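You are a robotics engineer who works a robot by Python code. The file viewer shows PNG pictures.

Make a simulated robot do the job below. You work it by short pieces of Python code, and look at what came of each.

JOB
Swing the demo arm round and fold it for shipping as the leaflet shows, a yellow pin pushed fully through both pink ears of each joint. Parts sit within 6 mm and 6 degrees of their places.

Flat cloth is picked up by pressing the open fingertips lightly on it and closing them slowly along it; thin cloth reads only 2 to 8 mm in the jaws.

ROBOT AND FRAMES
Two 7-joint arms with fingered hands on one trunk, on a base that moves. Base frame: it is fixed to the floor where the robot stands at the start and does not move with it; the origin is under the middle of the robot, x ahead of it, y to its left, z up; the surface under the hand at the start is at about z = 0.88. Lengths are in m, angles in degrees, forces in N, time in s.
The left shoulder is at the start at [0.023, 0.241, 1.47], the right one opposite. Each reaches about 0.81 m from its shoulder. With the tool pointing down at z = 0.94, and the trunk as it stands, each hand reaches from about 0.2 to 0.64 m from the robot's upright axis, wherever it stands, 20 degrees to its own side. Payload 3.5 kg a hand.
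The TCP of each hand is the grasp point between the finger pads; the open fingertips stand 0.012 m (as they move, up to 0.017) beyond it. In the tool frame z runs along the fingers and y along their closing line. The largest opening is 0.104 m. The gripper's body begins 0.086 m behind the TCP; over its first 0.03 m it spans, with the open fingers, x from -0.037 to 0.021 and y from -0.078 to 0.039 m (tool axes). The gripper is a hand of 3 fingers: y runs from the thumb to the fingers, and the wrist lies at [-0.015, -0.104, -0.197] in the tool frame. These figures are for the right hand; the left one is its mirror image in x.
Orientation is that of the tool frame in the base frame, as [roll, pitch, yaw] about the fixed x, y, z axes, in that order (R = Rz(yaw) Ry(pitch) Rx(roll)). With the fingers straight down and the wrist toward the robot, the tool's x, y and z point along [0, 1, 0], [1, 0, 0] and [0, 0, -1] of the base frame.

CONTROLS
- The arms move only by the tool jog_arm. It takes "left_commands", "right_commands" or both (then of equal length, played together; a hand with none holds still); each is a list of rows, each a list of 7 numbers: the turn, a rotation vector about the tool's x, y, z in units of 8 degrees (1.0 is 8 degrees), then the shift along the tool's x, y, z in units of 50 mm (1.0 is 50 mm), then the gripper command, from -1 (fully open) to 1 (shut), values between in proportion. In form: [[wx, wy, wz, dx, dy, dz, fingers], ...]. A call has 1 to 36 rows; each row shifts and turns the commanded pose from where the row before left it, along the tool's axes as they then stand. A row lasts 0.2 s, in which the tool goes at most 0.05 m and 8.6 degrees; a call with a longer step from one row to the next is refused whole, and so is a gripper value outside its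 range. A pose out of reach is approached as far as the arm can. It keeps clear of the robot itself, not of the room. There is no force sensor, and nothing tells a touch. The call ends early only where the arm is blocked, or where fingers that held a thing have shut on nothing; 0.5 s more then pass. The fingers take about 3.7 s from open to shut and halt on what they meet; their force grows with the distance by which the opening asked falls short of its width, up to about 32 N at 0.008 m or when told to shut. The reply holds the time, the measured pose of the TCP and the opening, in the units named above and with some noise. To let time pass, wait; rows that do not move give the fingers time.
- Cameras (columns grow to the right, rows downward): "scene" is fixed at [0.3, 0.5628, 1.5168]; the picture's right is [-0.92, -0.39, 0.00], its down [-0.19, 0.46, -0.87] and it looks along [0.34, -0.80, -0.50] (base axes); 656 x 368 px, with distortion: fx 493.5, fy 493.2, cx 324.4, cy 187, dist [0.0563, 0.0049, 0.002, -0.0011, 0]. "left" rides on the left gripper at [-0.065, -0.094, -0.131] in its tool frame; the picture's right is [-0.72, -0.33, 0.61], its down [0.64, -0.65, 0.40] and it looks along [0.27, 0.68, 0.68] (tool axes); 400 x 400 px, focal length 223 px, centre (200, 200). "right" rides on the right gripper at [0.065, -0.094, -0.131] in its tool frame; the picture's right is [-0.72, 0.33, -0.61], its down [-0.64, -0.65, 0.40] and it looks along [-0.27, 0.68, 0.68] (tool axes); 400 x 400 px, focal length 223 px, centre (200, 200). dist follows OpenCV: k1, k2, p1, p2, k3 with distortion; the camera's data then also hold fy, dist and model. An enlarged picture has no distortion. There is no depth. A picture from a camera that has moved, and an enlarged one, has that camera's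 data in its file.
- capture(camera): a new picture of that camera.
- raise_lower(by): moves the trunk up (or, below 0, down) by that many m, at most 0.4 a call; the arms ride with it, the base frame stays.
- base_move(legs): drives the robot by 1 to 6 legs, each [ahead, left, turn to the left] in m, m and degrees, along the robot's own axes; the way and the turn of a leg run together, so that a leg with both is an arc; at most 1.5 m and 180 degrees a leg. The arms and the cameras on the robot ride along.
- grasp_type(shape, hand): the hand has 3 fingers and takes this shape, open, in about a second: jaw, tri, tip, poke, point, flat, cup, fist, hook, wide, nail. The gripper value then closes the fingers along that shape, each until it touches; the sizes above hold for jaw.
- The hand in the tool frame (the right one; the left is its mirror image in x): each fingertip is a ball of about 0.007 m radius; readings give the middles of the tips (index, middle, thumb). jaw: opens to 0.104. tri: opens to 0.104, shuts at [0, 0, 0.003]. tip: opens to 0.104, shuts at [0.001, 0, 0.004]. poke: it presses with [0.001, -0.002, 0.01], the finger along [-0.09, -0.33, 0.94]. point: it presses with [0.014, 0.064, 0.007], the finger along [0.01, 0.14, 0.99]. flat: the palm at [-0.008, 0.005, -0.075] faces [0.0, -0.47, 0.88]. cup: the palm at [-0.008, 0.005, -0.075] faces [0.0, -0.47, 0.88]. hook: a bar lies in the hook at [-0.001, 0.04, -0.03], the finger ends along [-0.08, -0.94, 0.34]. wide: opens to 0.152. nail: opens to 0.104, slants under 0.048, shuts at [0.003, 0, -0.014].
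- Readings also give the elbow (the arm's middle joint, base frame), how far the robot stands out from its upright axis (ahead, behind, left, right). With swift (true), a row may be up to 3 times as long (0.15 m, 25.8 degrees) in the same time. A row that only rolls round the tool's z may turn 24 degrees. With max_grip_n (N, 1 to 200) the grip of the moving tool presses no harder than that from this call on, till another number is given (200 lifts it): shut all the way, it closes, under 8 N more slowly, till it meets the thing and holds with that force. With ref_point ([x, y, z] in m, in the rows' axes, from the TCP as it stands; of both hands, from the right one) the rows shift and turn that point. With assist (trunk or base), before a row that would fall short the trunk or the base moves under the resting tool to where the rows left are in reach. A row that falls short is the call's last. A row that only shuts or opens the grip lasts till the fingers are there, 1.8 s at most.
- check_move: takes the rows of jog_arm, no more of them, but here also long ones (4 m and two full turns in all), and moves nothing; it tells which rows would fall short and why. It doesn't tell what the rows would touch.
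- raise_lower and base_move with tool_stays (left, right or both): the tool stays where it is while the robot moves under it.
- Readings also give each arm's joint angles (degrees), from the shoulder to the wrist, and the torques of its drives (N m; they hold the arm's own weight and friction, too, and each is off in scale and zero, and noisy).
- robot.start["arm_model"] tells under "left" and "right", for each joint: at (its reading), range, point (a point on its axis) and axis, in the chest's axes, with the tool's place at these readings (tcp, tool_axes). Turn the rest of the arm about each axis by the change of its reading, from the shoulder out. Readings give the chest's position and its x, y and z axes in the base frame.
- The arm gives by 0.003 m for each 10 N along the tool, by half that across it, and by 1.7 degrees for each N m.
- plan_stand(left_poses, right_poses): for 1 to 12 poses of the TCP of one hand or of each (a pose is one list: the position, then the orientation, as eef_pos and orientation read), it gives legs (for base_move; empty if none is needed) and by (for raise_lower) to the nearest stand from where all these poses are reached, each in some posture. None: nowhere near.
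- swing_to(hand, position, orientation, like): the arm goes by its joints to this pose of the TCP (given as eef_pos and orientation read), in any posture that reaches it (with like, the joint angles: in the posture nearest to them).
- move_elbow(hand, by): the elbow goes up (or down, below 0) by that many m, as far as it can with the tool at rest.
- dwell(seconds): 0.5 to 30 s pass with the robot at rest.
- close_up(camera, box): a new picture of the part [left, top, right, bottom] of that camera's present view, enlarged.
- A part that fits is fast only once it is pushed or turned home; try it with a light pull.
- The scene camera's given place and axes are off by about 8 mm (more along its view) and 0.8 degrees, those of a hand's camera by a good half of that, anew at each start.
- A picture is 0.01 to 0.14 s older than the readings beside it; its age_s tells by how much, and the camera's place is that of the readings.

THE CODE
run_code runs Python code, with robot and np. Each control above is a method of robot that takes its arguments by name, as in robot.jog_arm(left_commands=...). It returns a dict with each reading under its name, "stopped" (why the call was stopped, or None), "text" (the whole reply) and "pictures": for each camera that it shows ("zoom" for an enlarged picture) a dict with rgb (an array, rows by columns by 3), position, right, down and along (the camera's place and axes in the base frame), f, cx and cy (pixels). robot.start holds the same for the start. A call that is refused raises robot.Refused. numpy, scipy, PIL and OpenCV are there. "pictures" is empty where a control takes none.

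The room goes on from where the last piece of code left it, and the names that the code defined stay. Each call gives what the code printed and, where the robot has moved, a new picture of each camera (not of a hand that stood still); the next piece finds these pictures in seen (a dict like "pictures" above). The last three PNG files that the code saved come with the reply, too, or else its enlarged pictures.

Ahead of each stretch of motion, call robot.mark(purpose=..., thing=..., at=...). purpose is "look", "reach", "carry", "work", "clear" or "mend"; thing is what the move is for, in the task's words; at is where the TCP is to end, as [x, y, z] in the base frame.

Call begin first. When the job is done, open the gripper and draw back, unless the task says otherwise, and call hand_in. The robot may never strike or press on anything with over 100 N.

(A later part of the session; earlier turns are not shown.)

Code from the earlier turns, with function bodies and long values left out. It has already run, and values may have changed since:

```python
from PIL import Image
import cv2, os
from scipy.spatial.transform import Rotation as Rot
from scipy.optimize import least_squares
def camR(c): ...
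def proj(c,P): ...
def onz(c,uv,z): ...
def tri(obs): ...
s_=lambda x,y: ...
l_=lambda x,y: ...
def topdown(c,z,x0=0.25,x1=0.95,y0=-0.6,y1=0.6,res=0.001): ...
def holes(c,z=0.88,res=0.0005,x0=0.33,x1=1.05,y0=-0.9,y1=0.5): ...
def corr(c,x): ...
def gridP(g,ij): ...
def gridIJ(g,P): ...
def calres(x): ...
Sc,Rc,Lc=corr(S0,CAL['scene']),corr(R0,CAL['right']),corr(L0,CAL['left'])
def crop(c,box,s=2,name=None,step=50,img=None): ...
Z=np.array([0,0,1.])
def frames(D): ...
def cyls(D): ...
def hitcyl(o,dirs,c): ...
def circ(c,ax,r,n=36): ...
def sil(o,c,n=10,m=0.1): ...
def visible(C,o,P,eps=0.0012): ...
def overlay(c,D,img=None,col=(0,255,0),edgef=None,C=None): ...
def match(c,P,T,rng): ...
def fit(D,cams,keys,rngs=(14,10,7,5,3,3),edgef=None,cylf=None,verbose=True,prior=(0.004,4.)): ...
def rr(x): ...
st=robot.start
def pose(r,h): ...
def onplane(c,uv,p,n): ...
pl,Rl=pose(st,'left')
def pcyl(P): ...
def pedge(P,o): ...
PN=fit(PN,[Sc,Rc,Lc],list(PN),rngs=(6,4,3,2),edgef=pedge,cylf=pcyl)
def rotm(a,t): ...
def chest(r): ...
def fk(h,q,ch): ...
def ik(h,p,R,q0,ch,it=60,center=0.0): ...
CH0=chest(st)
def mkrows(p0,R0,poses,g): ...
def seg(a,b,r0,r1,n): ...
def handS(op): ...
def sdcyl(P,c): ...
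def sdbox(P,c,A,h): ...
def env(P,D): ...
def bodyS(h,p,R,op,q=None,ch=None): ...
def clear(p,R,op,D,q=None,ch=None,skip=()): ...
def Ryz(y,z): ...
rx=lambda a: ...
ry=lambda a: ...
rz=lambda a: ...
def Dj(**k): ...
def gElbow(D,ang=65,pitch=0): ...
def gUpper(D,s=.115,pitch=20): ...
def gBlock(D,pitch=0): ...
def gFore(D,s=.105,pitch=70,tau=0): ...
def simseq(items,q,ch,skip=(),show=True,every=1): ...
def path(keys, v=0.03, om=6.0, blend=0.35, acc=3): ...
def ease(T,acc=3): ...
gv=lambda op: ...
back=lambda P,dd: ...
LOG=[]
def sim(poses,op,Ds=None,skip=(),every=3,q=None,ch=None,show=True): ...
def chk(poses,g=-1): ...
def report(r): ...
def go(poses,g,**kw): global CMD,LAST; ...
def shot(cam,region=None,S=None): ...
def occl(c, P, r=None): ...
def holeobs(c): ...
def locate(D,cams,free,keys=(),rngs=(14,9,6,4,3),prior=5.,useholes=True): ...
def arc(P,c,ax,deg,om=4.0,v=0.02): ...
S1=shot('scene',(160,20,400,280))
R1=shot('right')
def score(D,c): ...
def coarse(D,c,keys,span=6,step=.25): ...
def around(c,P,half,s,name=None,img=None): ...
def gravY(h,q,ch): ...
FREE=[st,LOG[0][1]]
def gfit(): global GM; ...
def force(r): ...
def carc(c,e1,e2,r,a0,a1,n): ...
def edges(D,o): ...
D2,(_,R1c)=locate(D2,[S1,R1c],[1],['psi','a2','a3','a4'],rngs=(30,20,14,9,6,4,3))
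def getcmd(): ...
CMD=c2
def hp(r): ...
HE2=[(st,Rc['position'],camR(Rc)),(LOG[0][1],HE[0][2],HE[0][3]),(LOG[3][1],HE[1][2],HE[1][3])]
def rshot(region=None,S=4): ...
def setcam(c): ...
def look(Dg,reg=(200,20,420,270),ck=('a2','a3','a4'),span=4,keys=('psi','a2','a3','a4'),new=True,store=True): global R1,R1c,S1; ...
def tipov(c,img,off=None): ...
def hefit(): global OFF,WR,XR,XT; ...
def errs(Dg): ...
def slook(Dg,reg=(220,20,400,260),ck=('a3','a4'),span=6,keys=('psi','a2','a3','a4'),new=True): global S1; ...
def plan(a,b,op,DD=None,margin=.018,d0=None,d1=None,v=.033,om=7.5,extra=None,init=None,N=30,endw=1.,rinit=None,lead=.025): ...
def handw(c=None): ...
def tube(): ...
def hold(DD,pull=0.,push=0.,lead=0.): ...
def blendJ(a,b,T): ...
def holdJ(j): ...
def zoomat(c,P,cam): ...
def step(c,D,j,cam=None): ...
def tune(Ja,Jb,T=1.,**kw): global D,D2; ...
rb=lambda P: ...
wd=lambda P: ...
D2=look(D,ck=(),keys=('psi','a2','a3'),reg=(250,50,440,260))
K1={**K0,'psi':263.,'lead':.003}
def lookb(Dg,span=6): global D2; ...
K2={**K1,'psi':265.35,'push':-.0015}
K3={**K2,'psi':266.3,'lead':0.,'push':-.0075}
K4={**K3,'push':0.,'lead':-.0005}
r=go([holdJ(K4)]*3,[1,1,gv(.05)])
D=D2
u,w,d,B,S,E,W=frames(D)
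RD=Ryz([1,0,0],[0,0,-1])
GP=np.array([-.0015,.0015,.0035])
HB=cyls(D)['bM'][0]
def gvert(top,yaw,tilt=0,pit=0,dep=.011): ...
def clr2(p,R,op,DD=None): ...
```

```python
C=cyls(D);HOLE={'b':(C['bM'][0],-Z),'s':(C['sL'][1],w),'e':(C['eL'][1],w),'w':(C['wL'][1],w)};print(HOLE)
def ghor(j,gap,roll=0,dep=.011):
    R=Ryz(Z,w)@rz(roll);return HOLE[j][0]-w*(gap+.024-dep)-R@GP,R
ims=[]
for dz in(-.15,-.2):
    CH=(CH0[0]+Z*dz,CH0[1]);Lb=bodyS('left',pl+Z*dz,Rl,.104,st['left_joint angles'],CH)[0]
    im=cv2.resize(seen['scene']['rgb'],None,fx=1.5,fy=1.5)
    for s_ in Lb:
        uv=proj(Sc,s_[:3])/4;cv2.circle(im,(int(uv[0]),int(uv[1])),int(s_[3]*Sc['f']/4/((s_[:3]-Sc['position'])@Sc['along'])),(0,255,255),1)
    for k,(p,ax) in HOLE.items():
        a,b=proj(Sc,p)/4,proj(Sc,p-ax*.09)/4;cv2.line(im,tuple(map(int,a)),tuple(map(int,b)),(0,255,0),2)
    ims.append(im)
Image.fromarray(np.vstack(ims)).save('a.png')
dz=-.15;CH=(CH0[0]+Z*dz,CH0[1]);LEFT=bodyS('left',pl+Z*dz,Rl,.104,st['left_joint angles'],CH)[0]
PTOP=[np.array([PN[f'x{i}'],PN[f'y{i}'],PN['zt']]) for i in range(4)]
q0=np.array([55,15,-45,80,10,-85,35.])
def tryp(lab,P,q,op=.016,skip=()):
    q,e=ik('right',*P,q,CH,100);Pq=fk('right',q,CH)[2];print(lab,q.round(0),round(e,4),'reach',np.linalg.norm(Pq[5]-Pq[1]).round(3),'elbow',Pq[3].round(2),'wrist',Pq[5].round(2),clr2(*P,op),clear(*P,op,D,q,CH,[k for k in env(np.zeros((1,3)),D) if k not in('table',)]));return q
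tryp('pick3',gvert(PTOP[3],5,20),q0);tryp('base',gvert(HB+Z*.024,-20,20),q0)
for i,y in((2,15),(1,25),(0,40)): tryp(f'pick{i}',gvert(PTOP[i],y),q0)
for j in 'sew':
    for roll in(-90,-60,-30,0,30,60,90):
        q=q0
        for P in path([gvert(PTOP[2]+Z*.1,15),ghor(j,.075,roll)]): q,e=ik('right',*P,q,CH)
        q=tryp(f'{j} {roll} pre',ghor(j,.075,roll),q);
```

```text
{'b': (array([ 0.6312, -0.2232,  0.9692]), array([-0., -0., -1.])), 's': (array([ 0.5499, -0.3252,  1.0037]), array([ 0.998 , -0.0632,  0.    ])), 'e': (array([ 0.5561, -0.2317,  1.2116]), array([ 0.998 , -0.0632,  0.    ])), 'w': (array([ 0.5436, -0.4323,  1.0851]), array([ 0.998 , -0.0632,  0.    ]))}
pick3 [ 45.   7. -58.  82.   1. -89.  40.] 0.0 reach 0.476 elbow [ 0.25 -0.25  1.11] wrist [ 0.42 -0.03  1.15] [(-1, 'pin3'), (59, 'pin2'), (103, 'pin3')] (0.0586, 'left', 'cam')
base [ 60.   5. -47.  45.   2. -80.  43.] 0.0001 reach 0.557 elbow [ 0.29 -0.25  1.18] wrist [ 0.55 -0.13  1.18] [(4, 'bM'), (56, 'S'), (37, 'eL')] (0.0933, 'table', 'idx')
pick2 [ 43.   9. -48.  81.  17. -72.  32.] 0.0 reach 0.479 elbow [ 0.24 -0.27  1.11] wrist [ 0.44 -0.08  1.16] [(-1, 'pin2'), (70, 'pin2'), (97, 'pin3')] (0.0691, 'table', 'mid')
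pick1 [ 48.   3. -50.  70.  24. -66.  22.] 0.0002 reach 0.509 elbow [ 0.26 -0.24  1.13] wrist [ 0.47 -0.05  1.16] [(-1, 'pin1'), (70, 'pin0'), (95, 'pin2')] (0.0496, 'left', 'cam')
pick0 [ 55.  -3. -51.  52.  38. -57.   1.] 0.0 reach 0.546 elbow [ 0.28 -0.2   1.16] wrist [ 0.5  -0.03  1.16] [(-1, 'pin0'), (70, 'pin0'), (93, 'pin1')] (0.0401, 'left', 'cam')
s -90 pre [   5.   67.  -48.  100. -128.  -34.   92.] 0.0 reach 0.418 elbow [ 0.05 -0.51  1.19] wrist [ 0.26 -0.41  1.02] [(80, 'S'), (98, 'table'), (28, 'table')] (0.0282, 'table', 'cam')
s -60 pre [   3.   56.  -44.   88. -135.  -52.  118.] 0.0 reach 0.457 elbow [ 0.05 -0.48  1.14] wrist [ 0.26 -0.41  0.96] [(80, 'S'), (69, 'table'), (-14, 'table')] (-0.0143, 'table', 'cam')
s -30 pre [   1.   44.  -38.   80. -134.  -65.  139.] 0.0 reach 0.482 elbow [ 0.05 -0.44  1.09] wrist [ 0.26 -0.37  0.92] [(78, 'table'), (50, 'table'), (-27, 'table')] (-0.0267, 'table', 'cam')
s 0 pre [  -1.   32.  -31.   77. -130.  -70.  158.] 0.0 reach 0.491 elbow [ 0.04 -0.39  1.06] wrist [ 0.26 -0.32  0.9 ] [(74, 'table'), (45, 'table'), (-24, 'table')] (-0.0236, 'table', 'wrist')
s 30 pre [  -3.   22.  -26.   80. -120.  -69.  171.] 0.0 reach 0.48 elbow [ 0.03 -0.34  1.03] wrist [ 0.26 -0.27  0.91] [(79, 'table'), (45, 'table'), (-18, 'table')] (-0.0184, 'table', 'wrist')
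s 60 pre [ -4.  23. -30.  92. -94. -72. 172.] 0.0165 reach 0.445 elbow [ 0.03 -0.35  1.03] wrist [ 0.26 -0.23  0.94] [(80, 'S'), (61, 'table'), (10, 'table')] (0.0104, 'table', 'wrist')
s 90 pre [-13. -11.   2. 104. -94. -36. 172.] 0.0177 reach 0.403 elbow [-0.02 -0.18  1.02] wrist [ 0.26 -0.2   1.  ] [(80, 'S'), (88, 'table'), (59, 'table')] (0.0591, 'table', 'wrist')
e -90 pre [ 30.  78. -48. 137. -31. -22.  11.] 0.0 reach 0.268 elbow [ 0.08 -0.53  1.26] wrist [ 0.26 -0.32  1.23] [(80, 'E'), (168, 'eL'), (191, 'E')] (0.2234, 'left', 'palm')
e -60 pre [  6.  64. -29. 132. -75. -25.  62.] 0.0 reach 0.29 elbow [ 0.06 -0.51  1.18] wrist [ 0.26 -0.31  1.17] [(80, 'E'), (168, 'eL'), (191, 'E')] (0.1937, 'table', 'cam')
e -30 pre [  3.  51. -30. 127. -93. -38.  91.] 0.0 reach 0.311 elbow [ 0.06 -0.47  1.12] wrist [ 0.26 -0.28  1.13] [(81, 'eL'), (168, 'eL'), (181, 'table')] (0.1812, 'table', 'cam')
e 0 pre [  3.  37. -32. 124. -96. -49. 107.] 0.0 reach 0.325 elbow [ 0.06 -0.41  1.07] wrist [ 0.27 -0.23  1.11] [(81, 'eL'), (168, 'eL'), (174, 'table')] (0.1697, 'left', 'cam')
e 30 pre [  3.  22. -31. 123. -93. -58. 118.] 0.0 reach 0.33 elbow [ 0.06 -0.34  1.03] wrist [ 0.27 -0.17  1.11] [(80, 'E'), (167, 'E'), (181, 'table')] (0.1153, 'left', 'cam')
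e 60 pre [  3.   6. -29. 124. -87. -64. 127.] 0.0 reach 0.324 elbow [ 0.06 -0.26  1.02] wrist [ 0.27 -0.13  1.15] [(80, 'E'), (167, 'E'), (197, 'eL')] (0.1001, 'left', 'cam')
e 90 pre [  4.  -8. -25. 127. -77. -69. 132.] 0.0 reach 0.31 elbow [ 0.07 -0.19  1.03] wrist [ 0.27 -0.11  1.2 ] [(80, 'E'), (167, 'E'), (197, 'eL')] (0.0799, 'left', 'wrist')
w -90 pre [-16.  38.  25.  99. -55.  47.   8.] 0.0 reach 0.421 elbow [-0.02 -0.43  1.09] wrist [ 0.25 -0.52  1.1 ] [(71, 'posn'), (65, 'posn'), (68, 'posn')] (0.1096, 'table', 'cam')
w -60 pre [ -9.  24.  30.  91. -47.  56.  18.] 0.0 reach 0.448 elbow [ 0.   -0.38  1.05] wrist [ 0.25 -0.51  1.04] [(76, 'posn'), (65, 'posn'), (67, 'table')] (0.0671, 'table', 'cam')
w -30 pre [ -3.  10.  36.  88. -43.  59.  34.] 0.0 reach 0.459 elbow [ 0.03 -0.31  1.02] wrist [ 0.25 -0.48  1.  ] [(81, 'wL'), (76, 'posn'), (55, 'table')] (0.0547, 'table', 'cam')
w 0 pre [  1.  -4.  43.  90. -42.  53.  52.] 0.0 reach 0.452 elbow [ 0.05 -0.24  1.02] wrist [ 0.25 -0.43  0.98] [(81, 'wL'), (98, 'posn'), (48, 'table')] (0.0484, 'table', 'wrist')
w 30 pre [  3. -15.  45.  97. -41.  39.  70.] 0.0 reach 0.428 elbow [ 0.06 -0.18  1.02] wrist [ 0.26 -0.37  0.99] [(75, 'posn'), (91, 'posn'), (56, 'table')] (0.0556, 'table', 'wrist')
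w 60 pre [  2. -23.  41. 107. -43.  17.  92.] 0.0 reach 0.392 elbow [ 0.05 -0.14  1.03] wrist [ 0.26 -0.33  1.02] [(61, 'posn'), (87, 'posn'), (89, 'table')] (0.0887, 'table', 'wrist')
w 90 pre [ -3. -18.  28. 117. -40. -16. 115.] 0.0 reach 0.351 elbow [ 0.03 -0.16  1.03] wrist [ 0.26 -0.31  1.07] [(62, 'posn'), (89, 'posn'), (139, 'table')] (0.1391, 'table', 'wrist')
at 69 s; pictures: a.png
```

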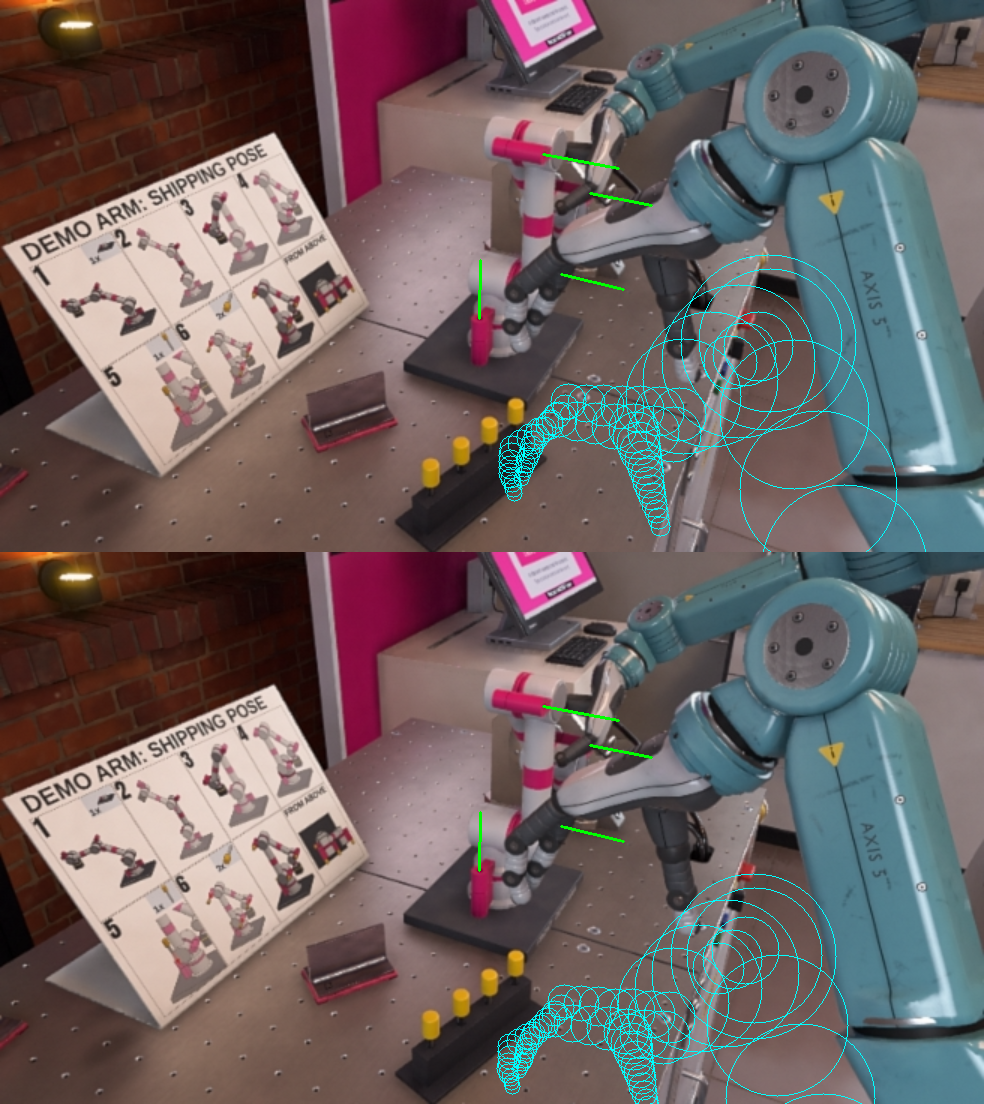

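```python
LEFT=bodyS('left',pl,Rl,.104,st['left_joint angles'],CH0)[0]
GA=gvert(PTOP[3],0,20,dep=.0105)
tg=(GA[0]+Z*.195,GA[1])
ps=plan(wd(CMD),tg,[.05,.05,.04,.04],d0=-CMD[1][:,2],init=[-.08,-.03,.03],margin=.025)
q=sim(ps,.05,every=2);chk([rb(P) for P in ps])
```

```text
0 [ 0.603 -0.355  1.123] [ 68.  50. -97.  51. -20.  46. -26.] err 0.0 reach 0.549 (0.0097, 'F', 'th')
2 [ 0.564 -0.348  1.131] [ 68.  61. -98.  72. -19.  32. -19.] err 0.0 reach 0.503 (0.0146, 'U', 'mid')
4 [ 0.534 -0.325  1.134] [  66.   67. -100.   90.  -15.   14.  -10.] err 0.0 reach 0.451 (0.0172, 'U', 'mid')
6 [ 0.518 -0.298  1.135] [ 63.  67. -98. 102. -10.  -4.  -4.] err 0.0 reach 0.411 (0.0268, 'U', 'mid')
8 [ 0.511 -0.269  1.137] [ 59.  64. -93. 109.  -6. -22.   3.] err 0.0 reach 0.383 (0.0388, 'U', 'mid')
10 [ 0.513 -0.239  1.14 ] [ 57.  58. -89. 113.  -2. -39.  10.] err 0.0 reach 0.37 (0.0468, 'U', 'th')
12 [ 0.518 -0.208  1.143] [ 56.  49. -86. 112.   2. -55.  17.] err 0.0 reach 0.372 (0.0586, 'eL', 'mid')
14 [ 0.523 -0.177  1.146] [ 56.  39. -82. 109.   5. -68.  25.] err 0.0 reach 0.385 (0.0718, 'eL', 'mid')
16 [ 0.525 -0.147  1.149] [ 56.  30. -77. 103.   8. -80.  33.] err 0.0 reach 0.405 (0.0889, 'eL', 'mid')
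18 [ 0.523 -0.117  1.151] [ 56.  21. -73.  97.  10. -89.  40.] err 0.0 reach 0.429 (0.0798, 'left', 'wrist')
20 [ 0.522 -0.089  1.153] [ 56.  13. -69.  89.  12. -95.  48.] err 0.0 reach 0.455 (0.0589, 'left', 'cam')
22 [ 0.524 -0.077  1.154] [ 56.   9. -67.  84.  12. -97.  51.] err 0.0 reach 0.469 (0.0385, 'left', 'cam')
rows 23 worst (0.0097, 'F', 'th') ikerr 0.0
every row is in reach
at 69 s; pictures: scene
```

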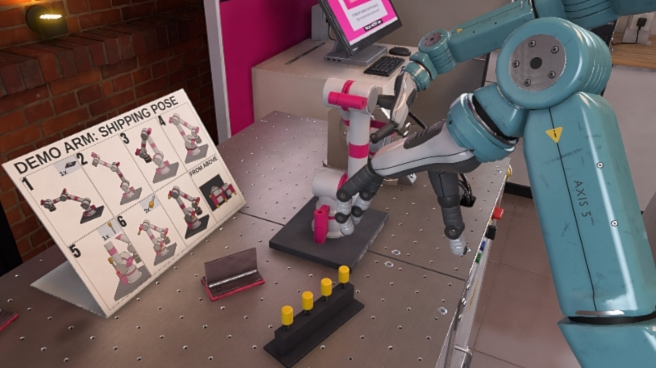

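```python
GA=gvert(PTOP[3],6,20,dep=.0105)
tg=(GA[0]+Z*.192,GA[1])
ps=plan(wd(CMD),tg,[.05,.05,.04,.04],d0=-CMD[1][:,2],init=[-.08,-.03,.03],margin=.025,om=8)
q=sim(ps,.05,show=False)
robot.mark(purpose='reach',thing='yellow pin (for the base joint)',at=rb(GA)[0].tolist())
r=go([rb(P) for P in ps],[gv(.05)]*5+[gv(.036)]*(len(ps)-5));FREE.append(LOG[-1][1])
r=robot.raise_lower(by=-.15);LAST=r;print(r['text'])
c2=getcmd();print((c2[0]-CMD[0])*1000,np.degrees(Rot.from_matrix(c2[1]@CMD[1].T).as_rotvec()));CMD=c2
LOG.append((CMD,{k:v for k,v in r.items() if k!='pictures'}))
LEFT=bodyS('left',*pose(r,'left'),.104,r['left_joint angles'],chest(r))[0]
```

```text
rows 21 worst (0.0097, 'F', 'th') ikerr 0.0
t 74.0 stop None pos [ 0.5236 -0.0713  1.1526] dpos mm [0.5 2.  0.4] drot [-0.2  -0.02 -0.1 ] w 0.0371
  q [63.0, 13.1, -77.2, 86.7, 21.4, -91.8, 54.7] tau [14.98, -0.81, 5.9, 1.33, -0.58, 0.21, -0.04] chest [0.0036, 0.0007, 1.4695]
  tips [[0.0062, 0.0255, 0.0037], [-0.0109, 0.025, 0.004], [-0.0006, -0.0258, 0.0028]]
time_s: 76.4
left_eef_pos: [0.3911, 0.1197, 1.0608]
left_orientation: [179.9, 0.0, 90.0]
left_gripper_width: 0.104
left_shape: jaw
left_fingertips: [[-0.0059, 0.0585, 0.0031], [0.0114, 0.0599, 0.0036], [0.0002, -0.0591, 0.0018]]
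left_joint angles: [18.7, 0.4, -25.6, 134.9, -9.6, -115.0, 20.1]
left_joint torques: [6.47, -2.4, 0.4, 3.01, -0.14, 0.6, -0.11]
left_elbow: [0.1466, 0.2315, 1.0365]
right_eef_pos: [0.5235, -0.0732, 1.0006]
right_orientation: [180.0, 20.1, 96.0]
right_gripper_width: 0.0371
right_shape: jaw
right_fingertips: [[0.0062, 0.0255, 0.0037], [-0.0109, 0.025, 0.004], [-0.0006, -0.0258, 0.0028]]
right_joint angles: [46.1, 5.8, -52.5, 90.9, -1.4, -97.9, 34.7]
right_joint torques: [12.51, -2.72, 3.55, 2.4, -0.6, 0.46, 0.08]
right_elbow: [0.2579, -0.247, 1.1099]
trunk travel left (down, up): [-0.414, 0.34]
robot x, y, heading: [0.0004, -0.0001, -0.0]
stands out: [0.585, 0.24, 0.301, 0.315]
chest position: [0.0189, 0.0008, 1.3197]
chest axes: [[0.9985, 0.0, -0.0539], [0.0, 1.0, -0.0001], [0.0539, 0.0001, 0.9985]]
[  -0.1359    0.6575 -151.377 ] [-0.0953  0.0428  0.0079]
at 76 s; pictures: scene, right, left
```

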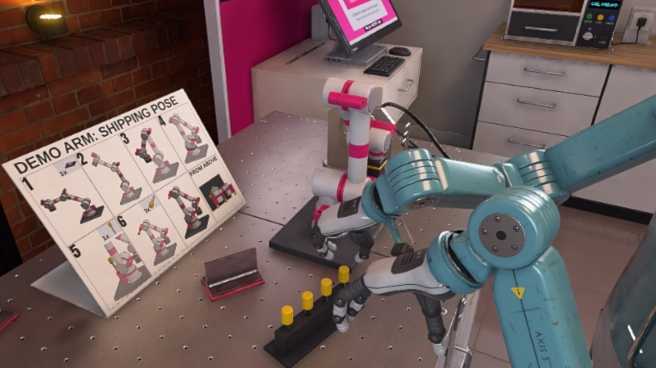

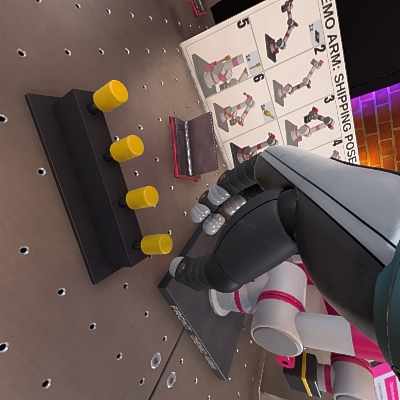

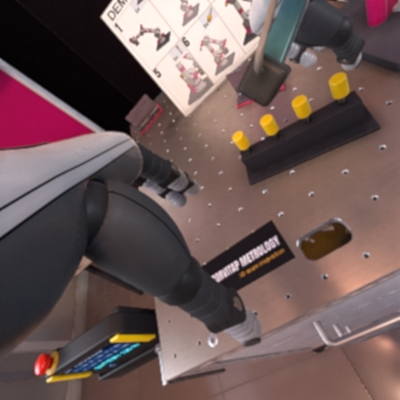

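```python
REG=(250,50,480,340)
def relook(keys=('psi','a2','a3'),reg=REG,S=5):
    global S1,R1,R1c,D2
    S1=shot('scene',reg);R1=shot('right',None,S);c=setcam(R1);p,R=pose(LAST,'right');c['position']=0.5*c['position']+0.5*(p+np.array([.0001,-.0041,-.0012])+hp(LAST)[1]@XT)
    D2,(_,R1c)=locate(D,[S1,c],[1],keys,rngs=(16,10,6,4,3),prior=.5);errs(D2)
    pw,Rw=handw();print('hand - cmd (world, mm)',((pw-CMD[0])*1000).round(1),'rot',np.degrees(Rot.from_matrix(Rw@CMD[1].T).as_rotvec()).round(2))
relook();HE2.append((LOG[-1][1],R1c['position'],camR(R1c)))
L1=shot('left',(200,0,400,260),5);_,(L1c,)=locate(D,[L1],[0],[],rngs=(8,4,3))
PN2=fit(PN,[S1,R1c,L1c],list(PN),rngs=(6,4,3,2),edgef=pedge,cylf=pcyl)
def tipov(c,img):
    p,R=handw()
    for t in LAST['right_fingertips']:
        P=p+R@np.array(t);v=P-c['position']
        for q_ in proj(c,circ(P,v,.007,40)[0]): cv2.circle(img,(int(round(q_[0])),int(round(q_[1]))),1,(0,255,255),-1)
    return img
crop(R1,(100,300,1400,1700),1,'a.png',100,tipov(R1c,overlay(R1c,PN2,edgef=pedge,C=pcyl(PN2))))
crop(S1,(1650,1200,2450,2000),1.5,'b.png',100,tipov(S1,overlay(S1,PN2,edgef=pedge,C=pcyl(PN2))))
crop(L1,(1100,0,2000,900),1.2,'c.png',100,tipov(L1c,overlay(L1c,PN2,edgef=pedge,C=pcyl(PN2))))
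```

```text
n [291, 62] holes [29] med 0.42 {'psi': (265.8647, 0.02), 'a2': (90.0612, 0.02), 'a3': (-49.9874, 0.02)}
 cam 1 shift mm [ 1.3 -0.   2.2] rot [0.15 0.09 0.05]
errors: base -0.48 shoulder 0.06 elbow -0.05 wrist -0.46
hand - cmd (world, mm) [ 1.7 -3.6  0.3] rot [ 0.21  0.06 -0.21]
n [35] holes [16] med 0.11 {}
 cam 0 shift mm [-0.3 -0.5  1.8] rot [-0.06  0.11 -0.12]
641 med 0.49 {'zt': 0.9668, 'hl': 0.0242, 'hr': 0.009, 'sr': 0.0041, 'x0': 0.5731, 'y0': 0.0467, 'x1': 0.5573, 'y1': 0.0046, 'x2': 0.5414, 'y2': -0.0373, 'x3': 0.5256, 'y3': -0.0794}
at 76 s; pictures: a.png, b.png, c.png
```

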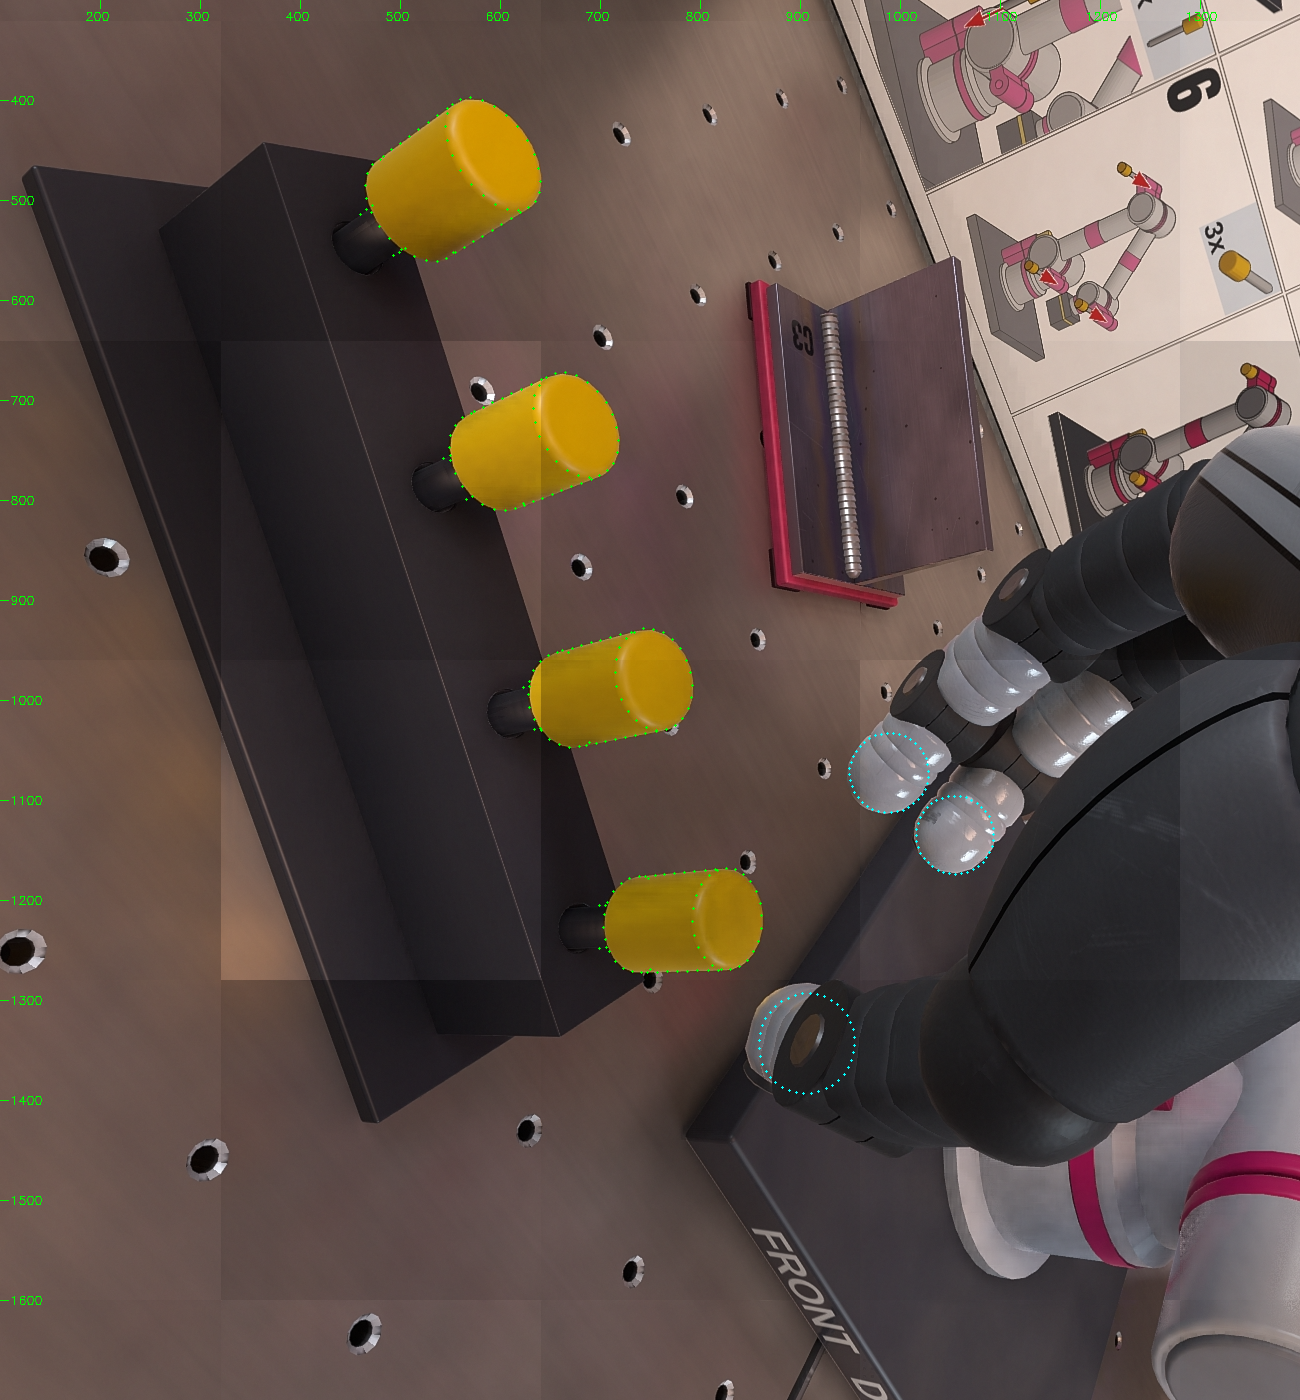

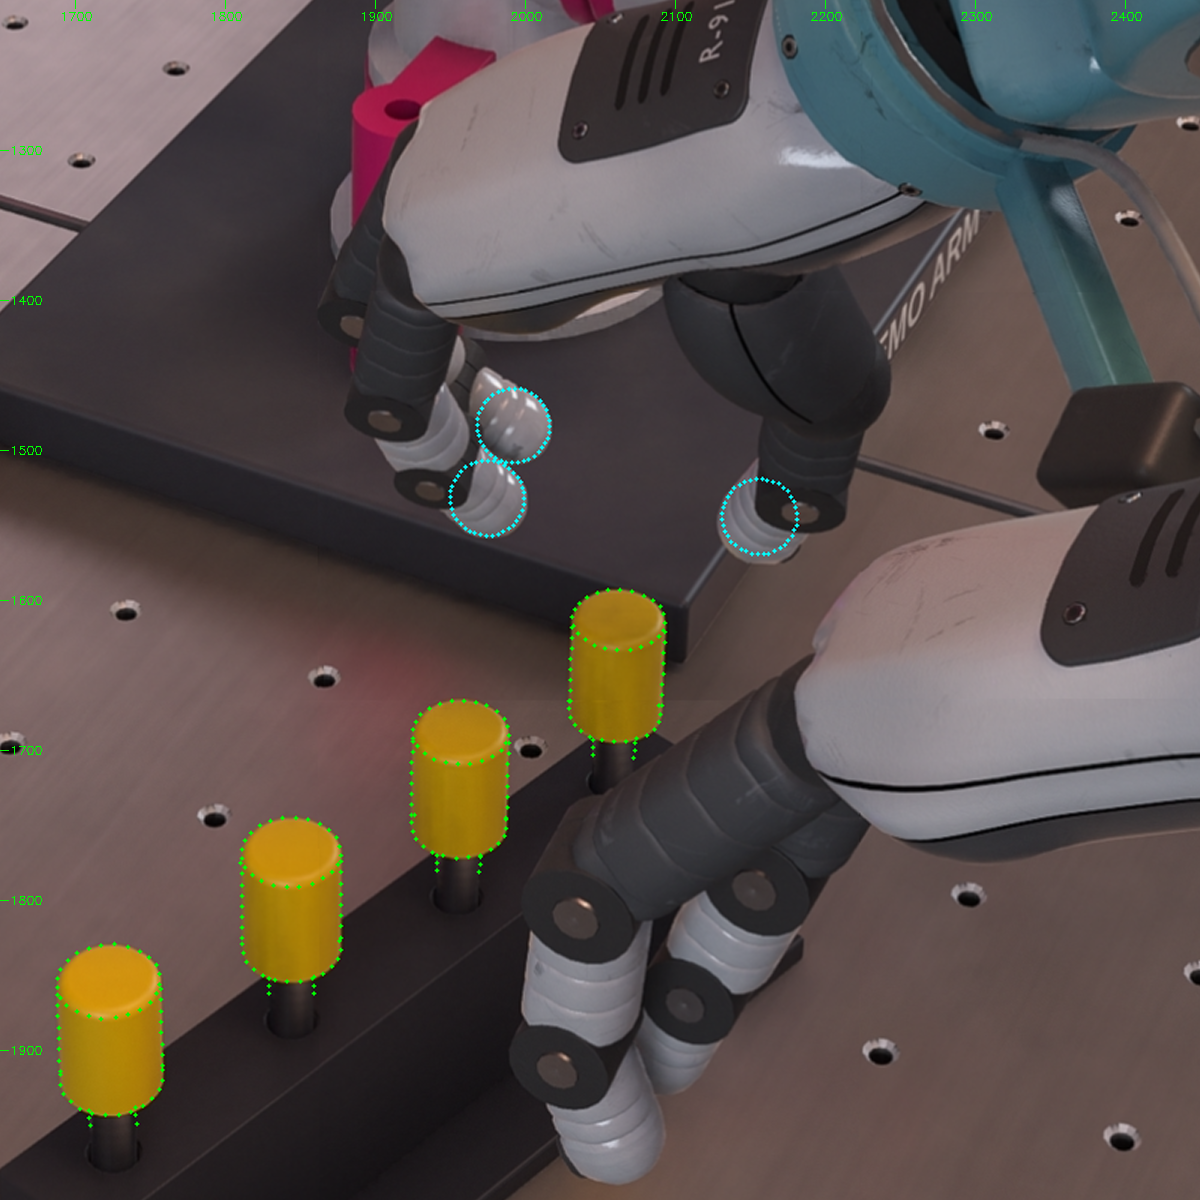

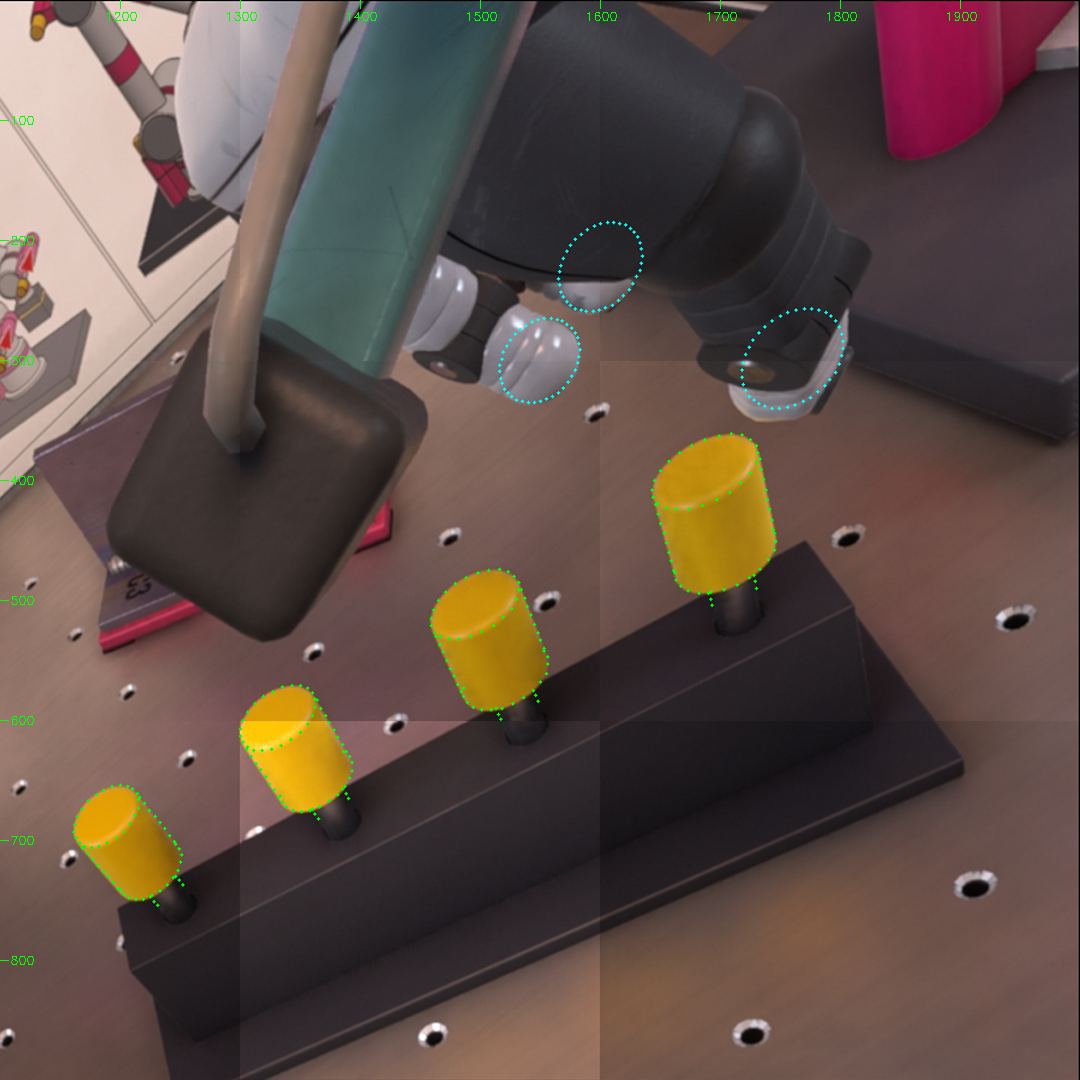

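```python
PN=PN2;PTOP=[np.array([PN[f'x{i}'],PN[f'y{i}'],PN['zt']]) for i in range(4)]
OL=np.array([.0015,-.0036,.0001]);GP=np.array([-.0018,.0015,.0035])
GA=gvert(PTOP[3],6,20,dep=.0105)
ps=path([CMD,rb(GA)],v=.014)
r=go(ps+[ps[-1]],list(np.linspace(gv(.036),gv(.028),len(ps)))+[1],max_grip_n=12);print(force(r))
PL=.060
def pinC(top,ax): return {'ph':(top+ax*.0007,top+ax*.0235,.009),'ps':(top+ax*.0242,top+ax*(.0242+PL-.008),.004)}
def pinE(top,ax,o,tip=True):
    C=pinC(top,ax);a,b,r=C['ph'];out=[circ(a,ax,r,36),circ(b,ax,r,36),sil(o,C['ph'],14),sil(o,C['ps'],24,.03)]
    return np.vstack([p for p,t in out]),np.vstack([t for p,t in out])
def fitpin(top,ax,cams,rngs=(16,10,6,4,3),zmin=-1):
    e1=np.cross(ax,[.3,.9,.2]);e1/=np.linalg.norm(e1);e2=np.cross(ax,e1);x=np.zeros(5)
    def un(x):
        a=ax+(x[3]*e1+x[4]*e2)*.02;a/=np.linalg.norm(a);return top+x[:3]*.001+(ax-a)*.012,a
    for rng in rngs:
        t,a=un(x);M=[]
        for c in cams:
            P,T=pinE(t,a,c['position']);ok=visible({**cyls(D),**pinC(t,a)},c['position'],P)&~foccl(c,P)&(P[:,2]>zmin);q,n,o2=match(c,P,T,rng);M.append((q,n,ok&o2))
        def res(x):
            t,a=un(x);return np.concatenate([((proj(c,pinE(t,a,c['position'])[0][ok])-q[ok])*n[ok]).sum(1) for c,(q,n,ok) in zip(cams,M)]+[x/2])
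        s=least_squares(res,x,loss='cauchy',f_scale=max(rng/4,1));x=s.x
    t,a=un(x);pw,Rw=handw()
    print('pin fit n',[int(m[2].sum()) for m in M],'med',np.median(np.abs(s.fun)).round(2),'sd',np.sqrt(np.diag(np.linalg.inv(s.jac.T@s.jac))).round(2),'top',t,'ax',a,'| in tool top',((t-pw)@Rw*1000).round(1),'ax',a@Rw)
    return t,a
def foccl(c,P):
    pw,Rw=handw();T=np.array(LAST['right_fingertips']);H,nm=handS(max(0,(T[0,1]+T[1,1])/2-T[2,1]-.015));H=H[np.array(nm)!='cam'].copy();H[:,:3]=H[:,:3]@Rw.T+pw
    if np.linalg.norm(c['position']-Sc['position'])<.01: H=np.vstack([H,LEFT+[0,-.003,0,.001]])
    o=c['position'];v=P-o;L=np.linalg.norm(v,axis=1);v=v/L[:,None];t=v@(H[:,:3]-o).T;d2=((H[:,:3]-o)**2).sum(1)[None]-t**2
    return ((d2<(H[:,3]+.0005)[None]**2)&(t>0)&(t<L[:,None]+.004)).any(1)
def pinov(c,t,a,img=None):
    img=c['rgb'].copy() if img is None else img;P,T=pinE(t,a,c['position']);ok=visible({**cyls(D),**pinC(t,a)},c['position'],P)&~foccl(c,P)
    for p in proj(c,np.vstack([P[ok],t+a*(.0242+PL)])): cv2.circle(img,(int(round(p[0])),int(round(p[1]))),1,(0,255,0),-1)
    return img
def lshot():
    L1=shot('left',(200,0,400,260),5);return locate(D,[L1],[0],[],rngs=(8,4,3))[1][0]
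def show3(cams,t,a,name,half=.06,size=600,cen=None):
    cen=t+a*.035 if cen is None else cen;ims=[]
    for c in cams:
        h=half*c['f']/((cen-c['position'])@c['along']);ims.append(cv2.resize(around(c,cen,h,size/2/h,None,pinov(c,t,a)),(size,size)))
    Image.fromarray(np.hstack(ims)).save(name)
relook(keys=());L1c=lshot()
t,a=fitpin(PTOP[3],-Z,[S1,R1c,L1c],zmin=.93)
show3([S1,R1c,L1c],t,a,'a.png',.04,cen=t+a*.012)
```

```text
t 79.5 stop None pos [ 0.5223 -0.0728  0.96  ] dpos mm [-0.   0.3  1.2] drot [-0.1  -0.01 -0.  ] w 0.0113
  q [42.9, 6.1, -54.0, 87.0, -3.7, -91.8, 36.9] tau [12.01, -2.59, 3.59, 2.78, -0.47, 0.21, 0.0] chest [0.0197, 0.0003, 1.3204]
  tips [[0.0062, 0.0097, 0.0039], [-0.0106, 0.0127, 0.0035], [0.0005, -0.0132, 0.0019]]
(array([ 2. , -0.5, -3. ]), array([-0.68, -0.1 ,  0.18, -1.32, -0.04,  0.03,  0.  ]))
n [467, 44] holes [17] med 0.5 {}
 cam 1 shift mm [1.6 0.2 0.6] rot [0.03 0.34 0.07]
errors: base 0.03 shoulder 0.13 elbow -0.17 wrist -0.40
hand - cmd (world, mm) [ 1.7 -3.6 -0.1] rot [ 0.03  0.17 -0.19]
n [0] holes [15] med 0.1 {}
 cam 0 shift mm [0.5 1.5 2.2] rot [-0.14  0.23 -0.13]
pin fit n [46, 33, 15] med 0.49 sd [0.13 0.14 0.16 0.36 0.24] top [ 0.5248 -0.0812  0.9668] ax [ 0.002   0.0314 -0.9995] | in tool top [-7.1  0.3 -6. ] ax [0.3702 0.0082 0.9289]
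at 80 s; pictures: scene, right, a.png
```

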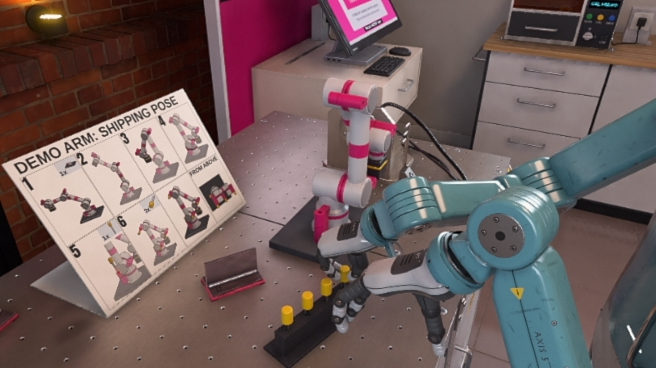

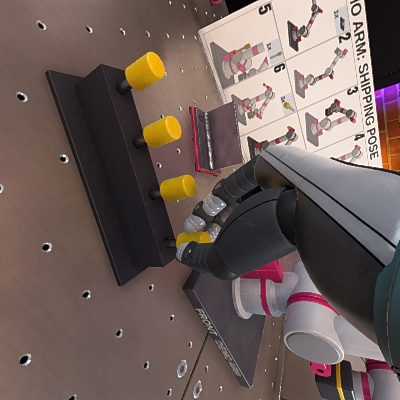

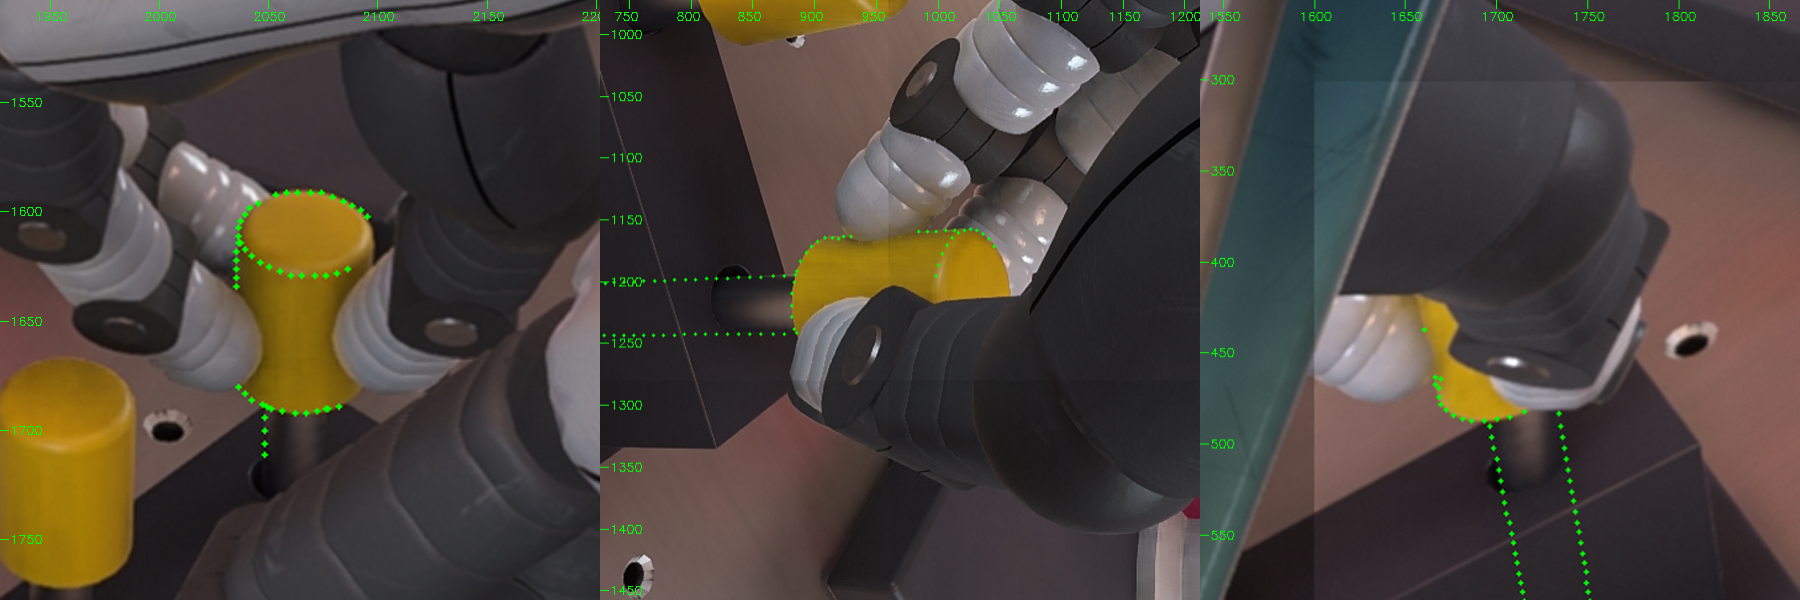

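```python
pw,Rw=handw();PT_,PA_=(t-pw)@Rw,a@Rw
INRACK=[0,1,2]
robot.mark(purpose='carry',thing='yellow pin to the base joint',at=rb(gvert(HB+Z*.024,-20,20))[0].tolist())
ps=path([CMD,(CMD[0]+np.array([.0005,.001,.065]),CMD[1])],v=.018)
r=go(ps,1);print(force(r))
def inhand(cams=None,keys=(),left=False):
    global PT_,PA_,t,a
    relook(keys=keys);cams=[S1,R1c]+([lshot()] if left else []);pw,Rw=handw()
    t,a=fitpin(pw+Rw@PT_,Rw@PA_,cams);PT_,PA_=(t-pw)@Rw,a@Rw;return cams
cams=inhand(left=True);show3(cams,t,a,'a.png',.06)
```

```text
t 81.2 stop None pos [ 0.5231 -0.071   1.0255] dpos mm [0.3 1.1 1.7] drot [ 0.  -0.  -0.1] w 0.0109
  q [47.5, 4.8, -50.8, 92.8, -1.2, -101.3, 32.9] tau [13.74, -3.04, 3.83, 2.46, -0.58, 0.31, -0.01] chest [0.0197, 0.0003, 1.3204]
  tips [[0.0062, 0.0097, 0.0039], [-0.0112, 0.0119, 0.0035], [-0.0001, -0.0126, 0.0037]]
(array([ 2.1, -0.5, -1.6]), array([ 0.56, -0.57,  0.32, -1.32, -0.17,  0.1 , -0.01]))
n [275, 79] holes [36] med 0.5 {}
 cam 1 shift mm [ 1.  -0.3  0.8] rot [0.04 0.16 0.15]
errors: base 0.03 shoulder 0.13 elbow -0.17 wrist -0.40
hand - cmd (world, mm) [ 1.3 -2.6  0.7] rot [ 0.14  0.1  -0.14]
n [34] holes [18] med 0.08 {}
 cam 0 shift mm [0.5 1.3 1.9] rot [-0.11  0.21 -0.11]
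pin fit n [89, 73, 68] med 0.42 sd [0.1  0.08 0.1  0.16 0.08] top [ 0.5246 -0.0787  1.0325] ax [ 0.0016  0.0172 -0.9999] | in tool top [-6.5  0.  -6.1] ax [0.3556 0.0049 0.9346]
at 81 s; pictures: scene, right, a.png
```

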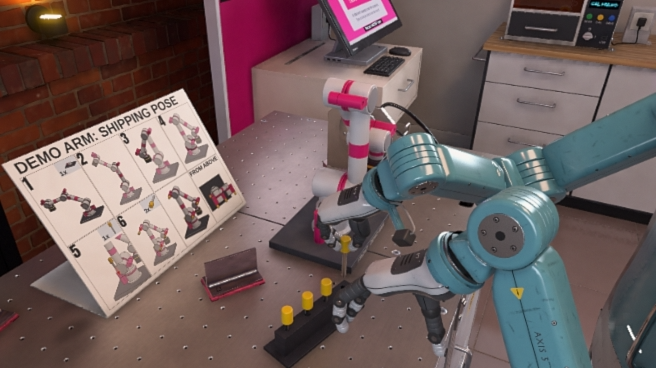

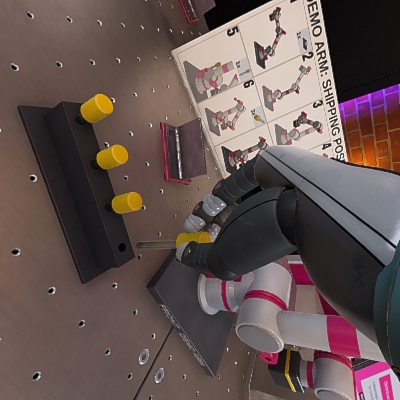

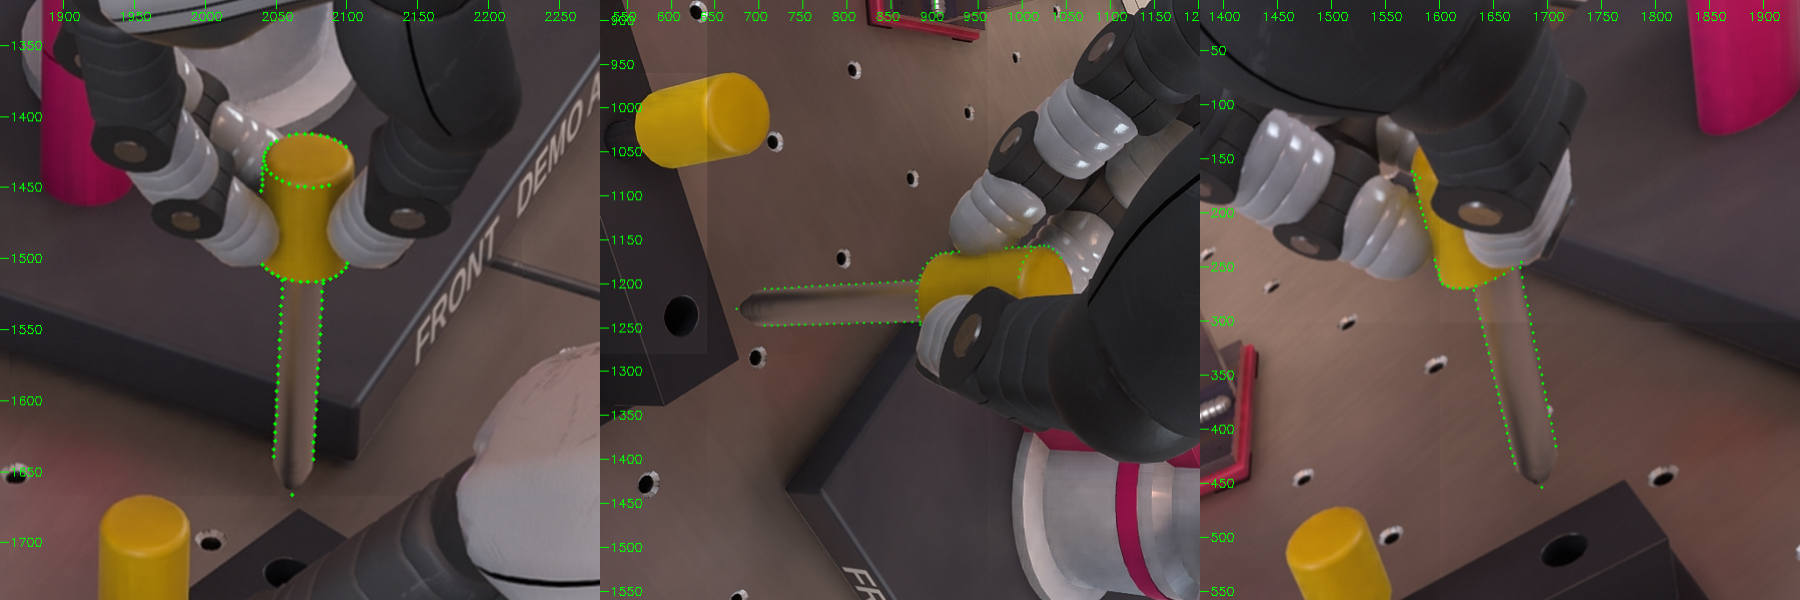

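```python
PL=.058
def rot2(a,b):
    v=np.cross(a,b);s=np.linalg.norm(v);return np.eye(3) if s<1e-9 else rotm(v/s,np.arctan2(s,a@b))
def pinpose(j,gap,Rn):
    # hand pose that puts the pin's tip `gap` before the hole
    p,ax=HOLE[j];R=rot2(Rn@PA_,ax)@Rn;return p-ax*(gap+PL+.0242)-R@PT_,R
def pinS(): return np.vstack([seg(PT_+PA_*.006,PT_+PA_*.018,.01,.01,2),seg(PT_+PA_*.026,PT_+PA_*.079,.004,.004,8)])
WRl=handw()[1]@CMD[1].T
rb=lambda P:(P[0]-OL,WRl.T@P[1]);wd=lambda P:(P[0]+OL,WRl@P[1])
OL=np.array([.0013,-.0032,.0002])
Rn=gvert(HB,-20,20)[1];tg=pinpose('b',.006,Rn)
ps=plan(wd(CMD),tg,.012,d1=-Z,extra=pinS(),margin=.015,endw=.4,v=.028,init=[0,0,.015])
q=sim(ps,.012,every=2);chk([rb(P) for P in ps],1);print([(P[0]+P[1]@(PT_+PA_*.082)).round(3) for P in ps])
```

```text
0 [ 0.528 -0.08   1.025] [  48.    6.  -50.   92.   -1. -101.   33.] err 0.0 reach 0.443 (0.0481, 'left', 'cam')
2 [ 0.549 -0.109  1.031] [  50.    7.  -47.   88.   -1. -101.   33.] err 0.0 reach 0.456 (0.0699, 'left', 'cam')
4 [ 0.579 -0.148  1.038] [ 53.   7. -44.  81.  -1. -99.  34.] err 0.0 reach 0.479 (0.0836, 'eL', 'wrist')
6 [ 0.608 -0.187  1.047] [ 58.   7. -41.  71.  -1. -97.  35.] err 0.0 reach 0.506 (0.0458, 'eL', 'wrist')
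8 [ 0.63  -0.216  1.052] [ 62.   7. -40.  61.  -2. -94.  36.] err 0.0 reach 0.528 (0.0229, 'eL', 'wrist')
9 [ 0.633 -0.219  1.049] [ 62.   7. -40.  60.  -2. -93.  37.] err 0.0 reach 0.532 (0.0213, 'eL', 'wrist')
rows 10 worst (0.0213, 'eL', 'wrist') ikerr 0.0
every row is in reach
[array([ 0.528, -0.082,  0.951]), array([ 0.536, -0.094,  0.953]), array([ 0.549, -0.111,  0.957]), array([ 0.564, -0.131,  0.961]), array([ 0.578, -0.151,  0.964]), array([ 0.593, -0.171,  0.968]), array([ 0.607, -0.191,  0.973]), array([ 0.62 , -0.208,  0.977]), array([ 0.629, -0.219,  0.978]), array([ 0.631, -0.223,  0.975])]
at 81 s; pictures: scene
```

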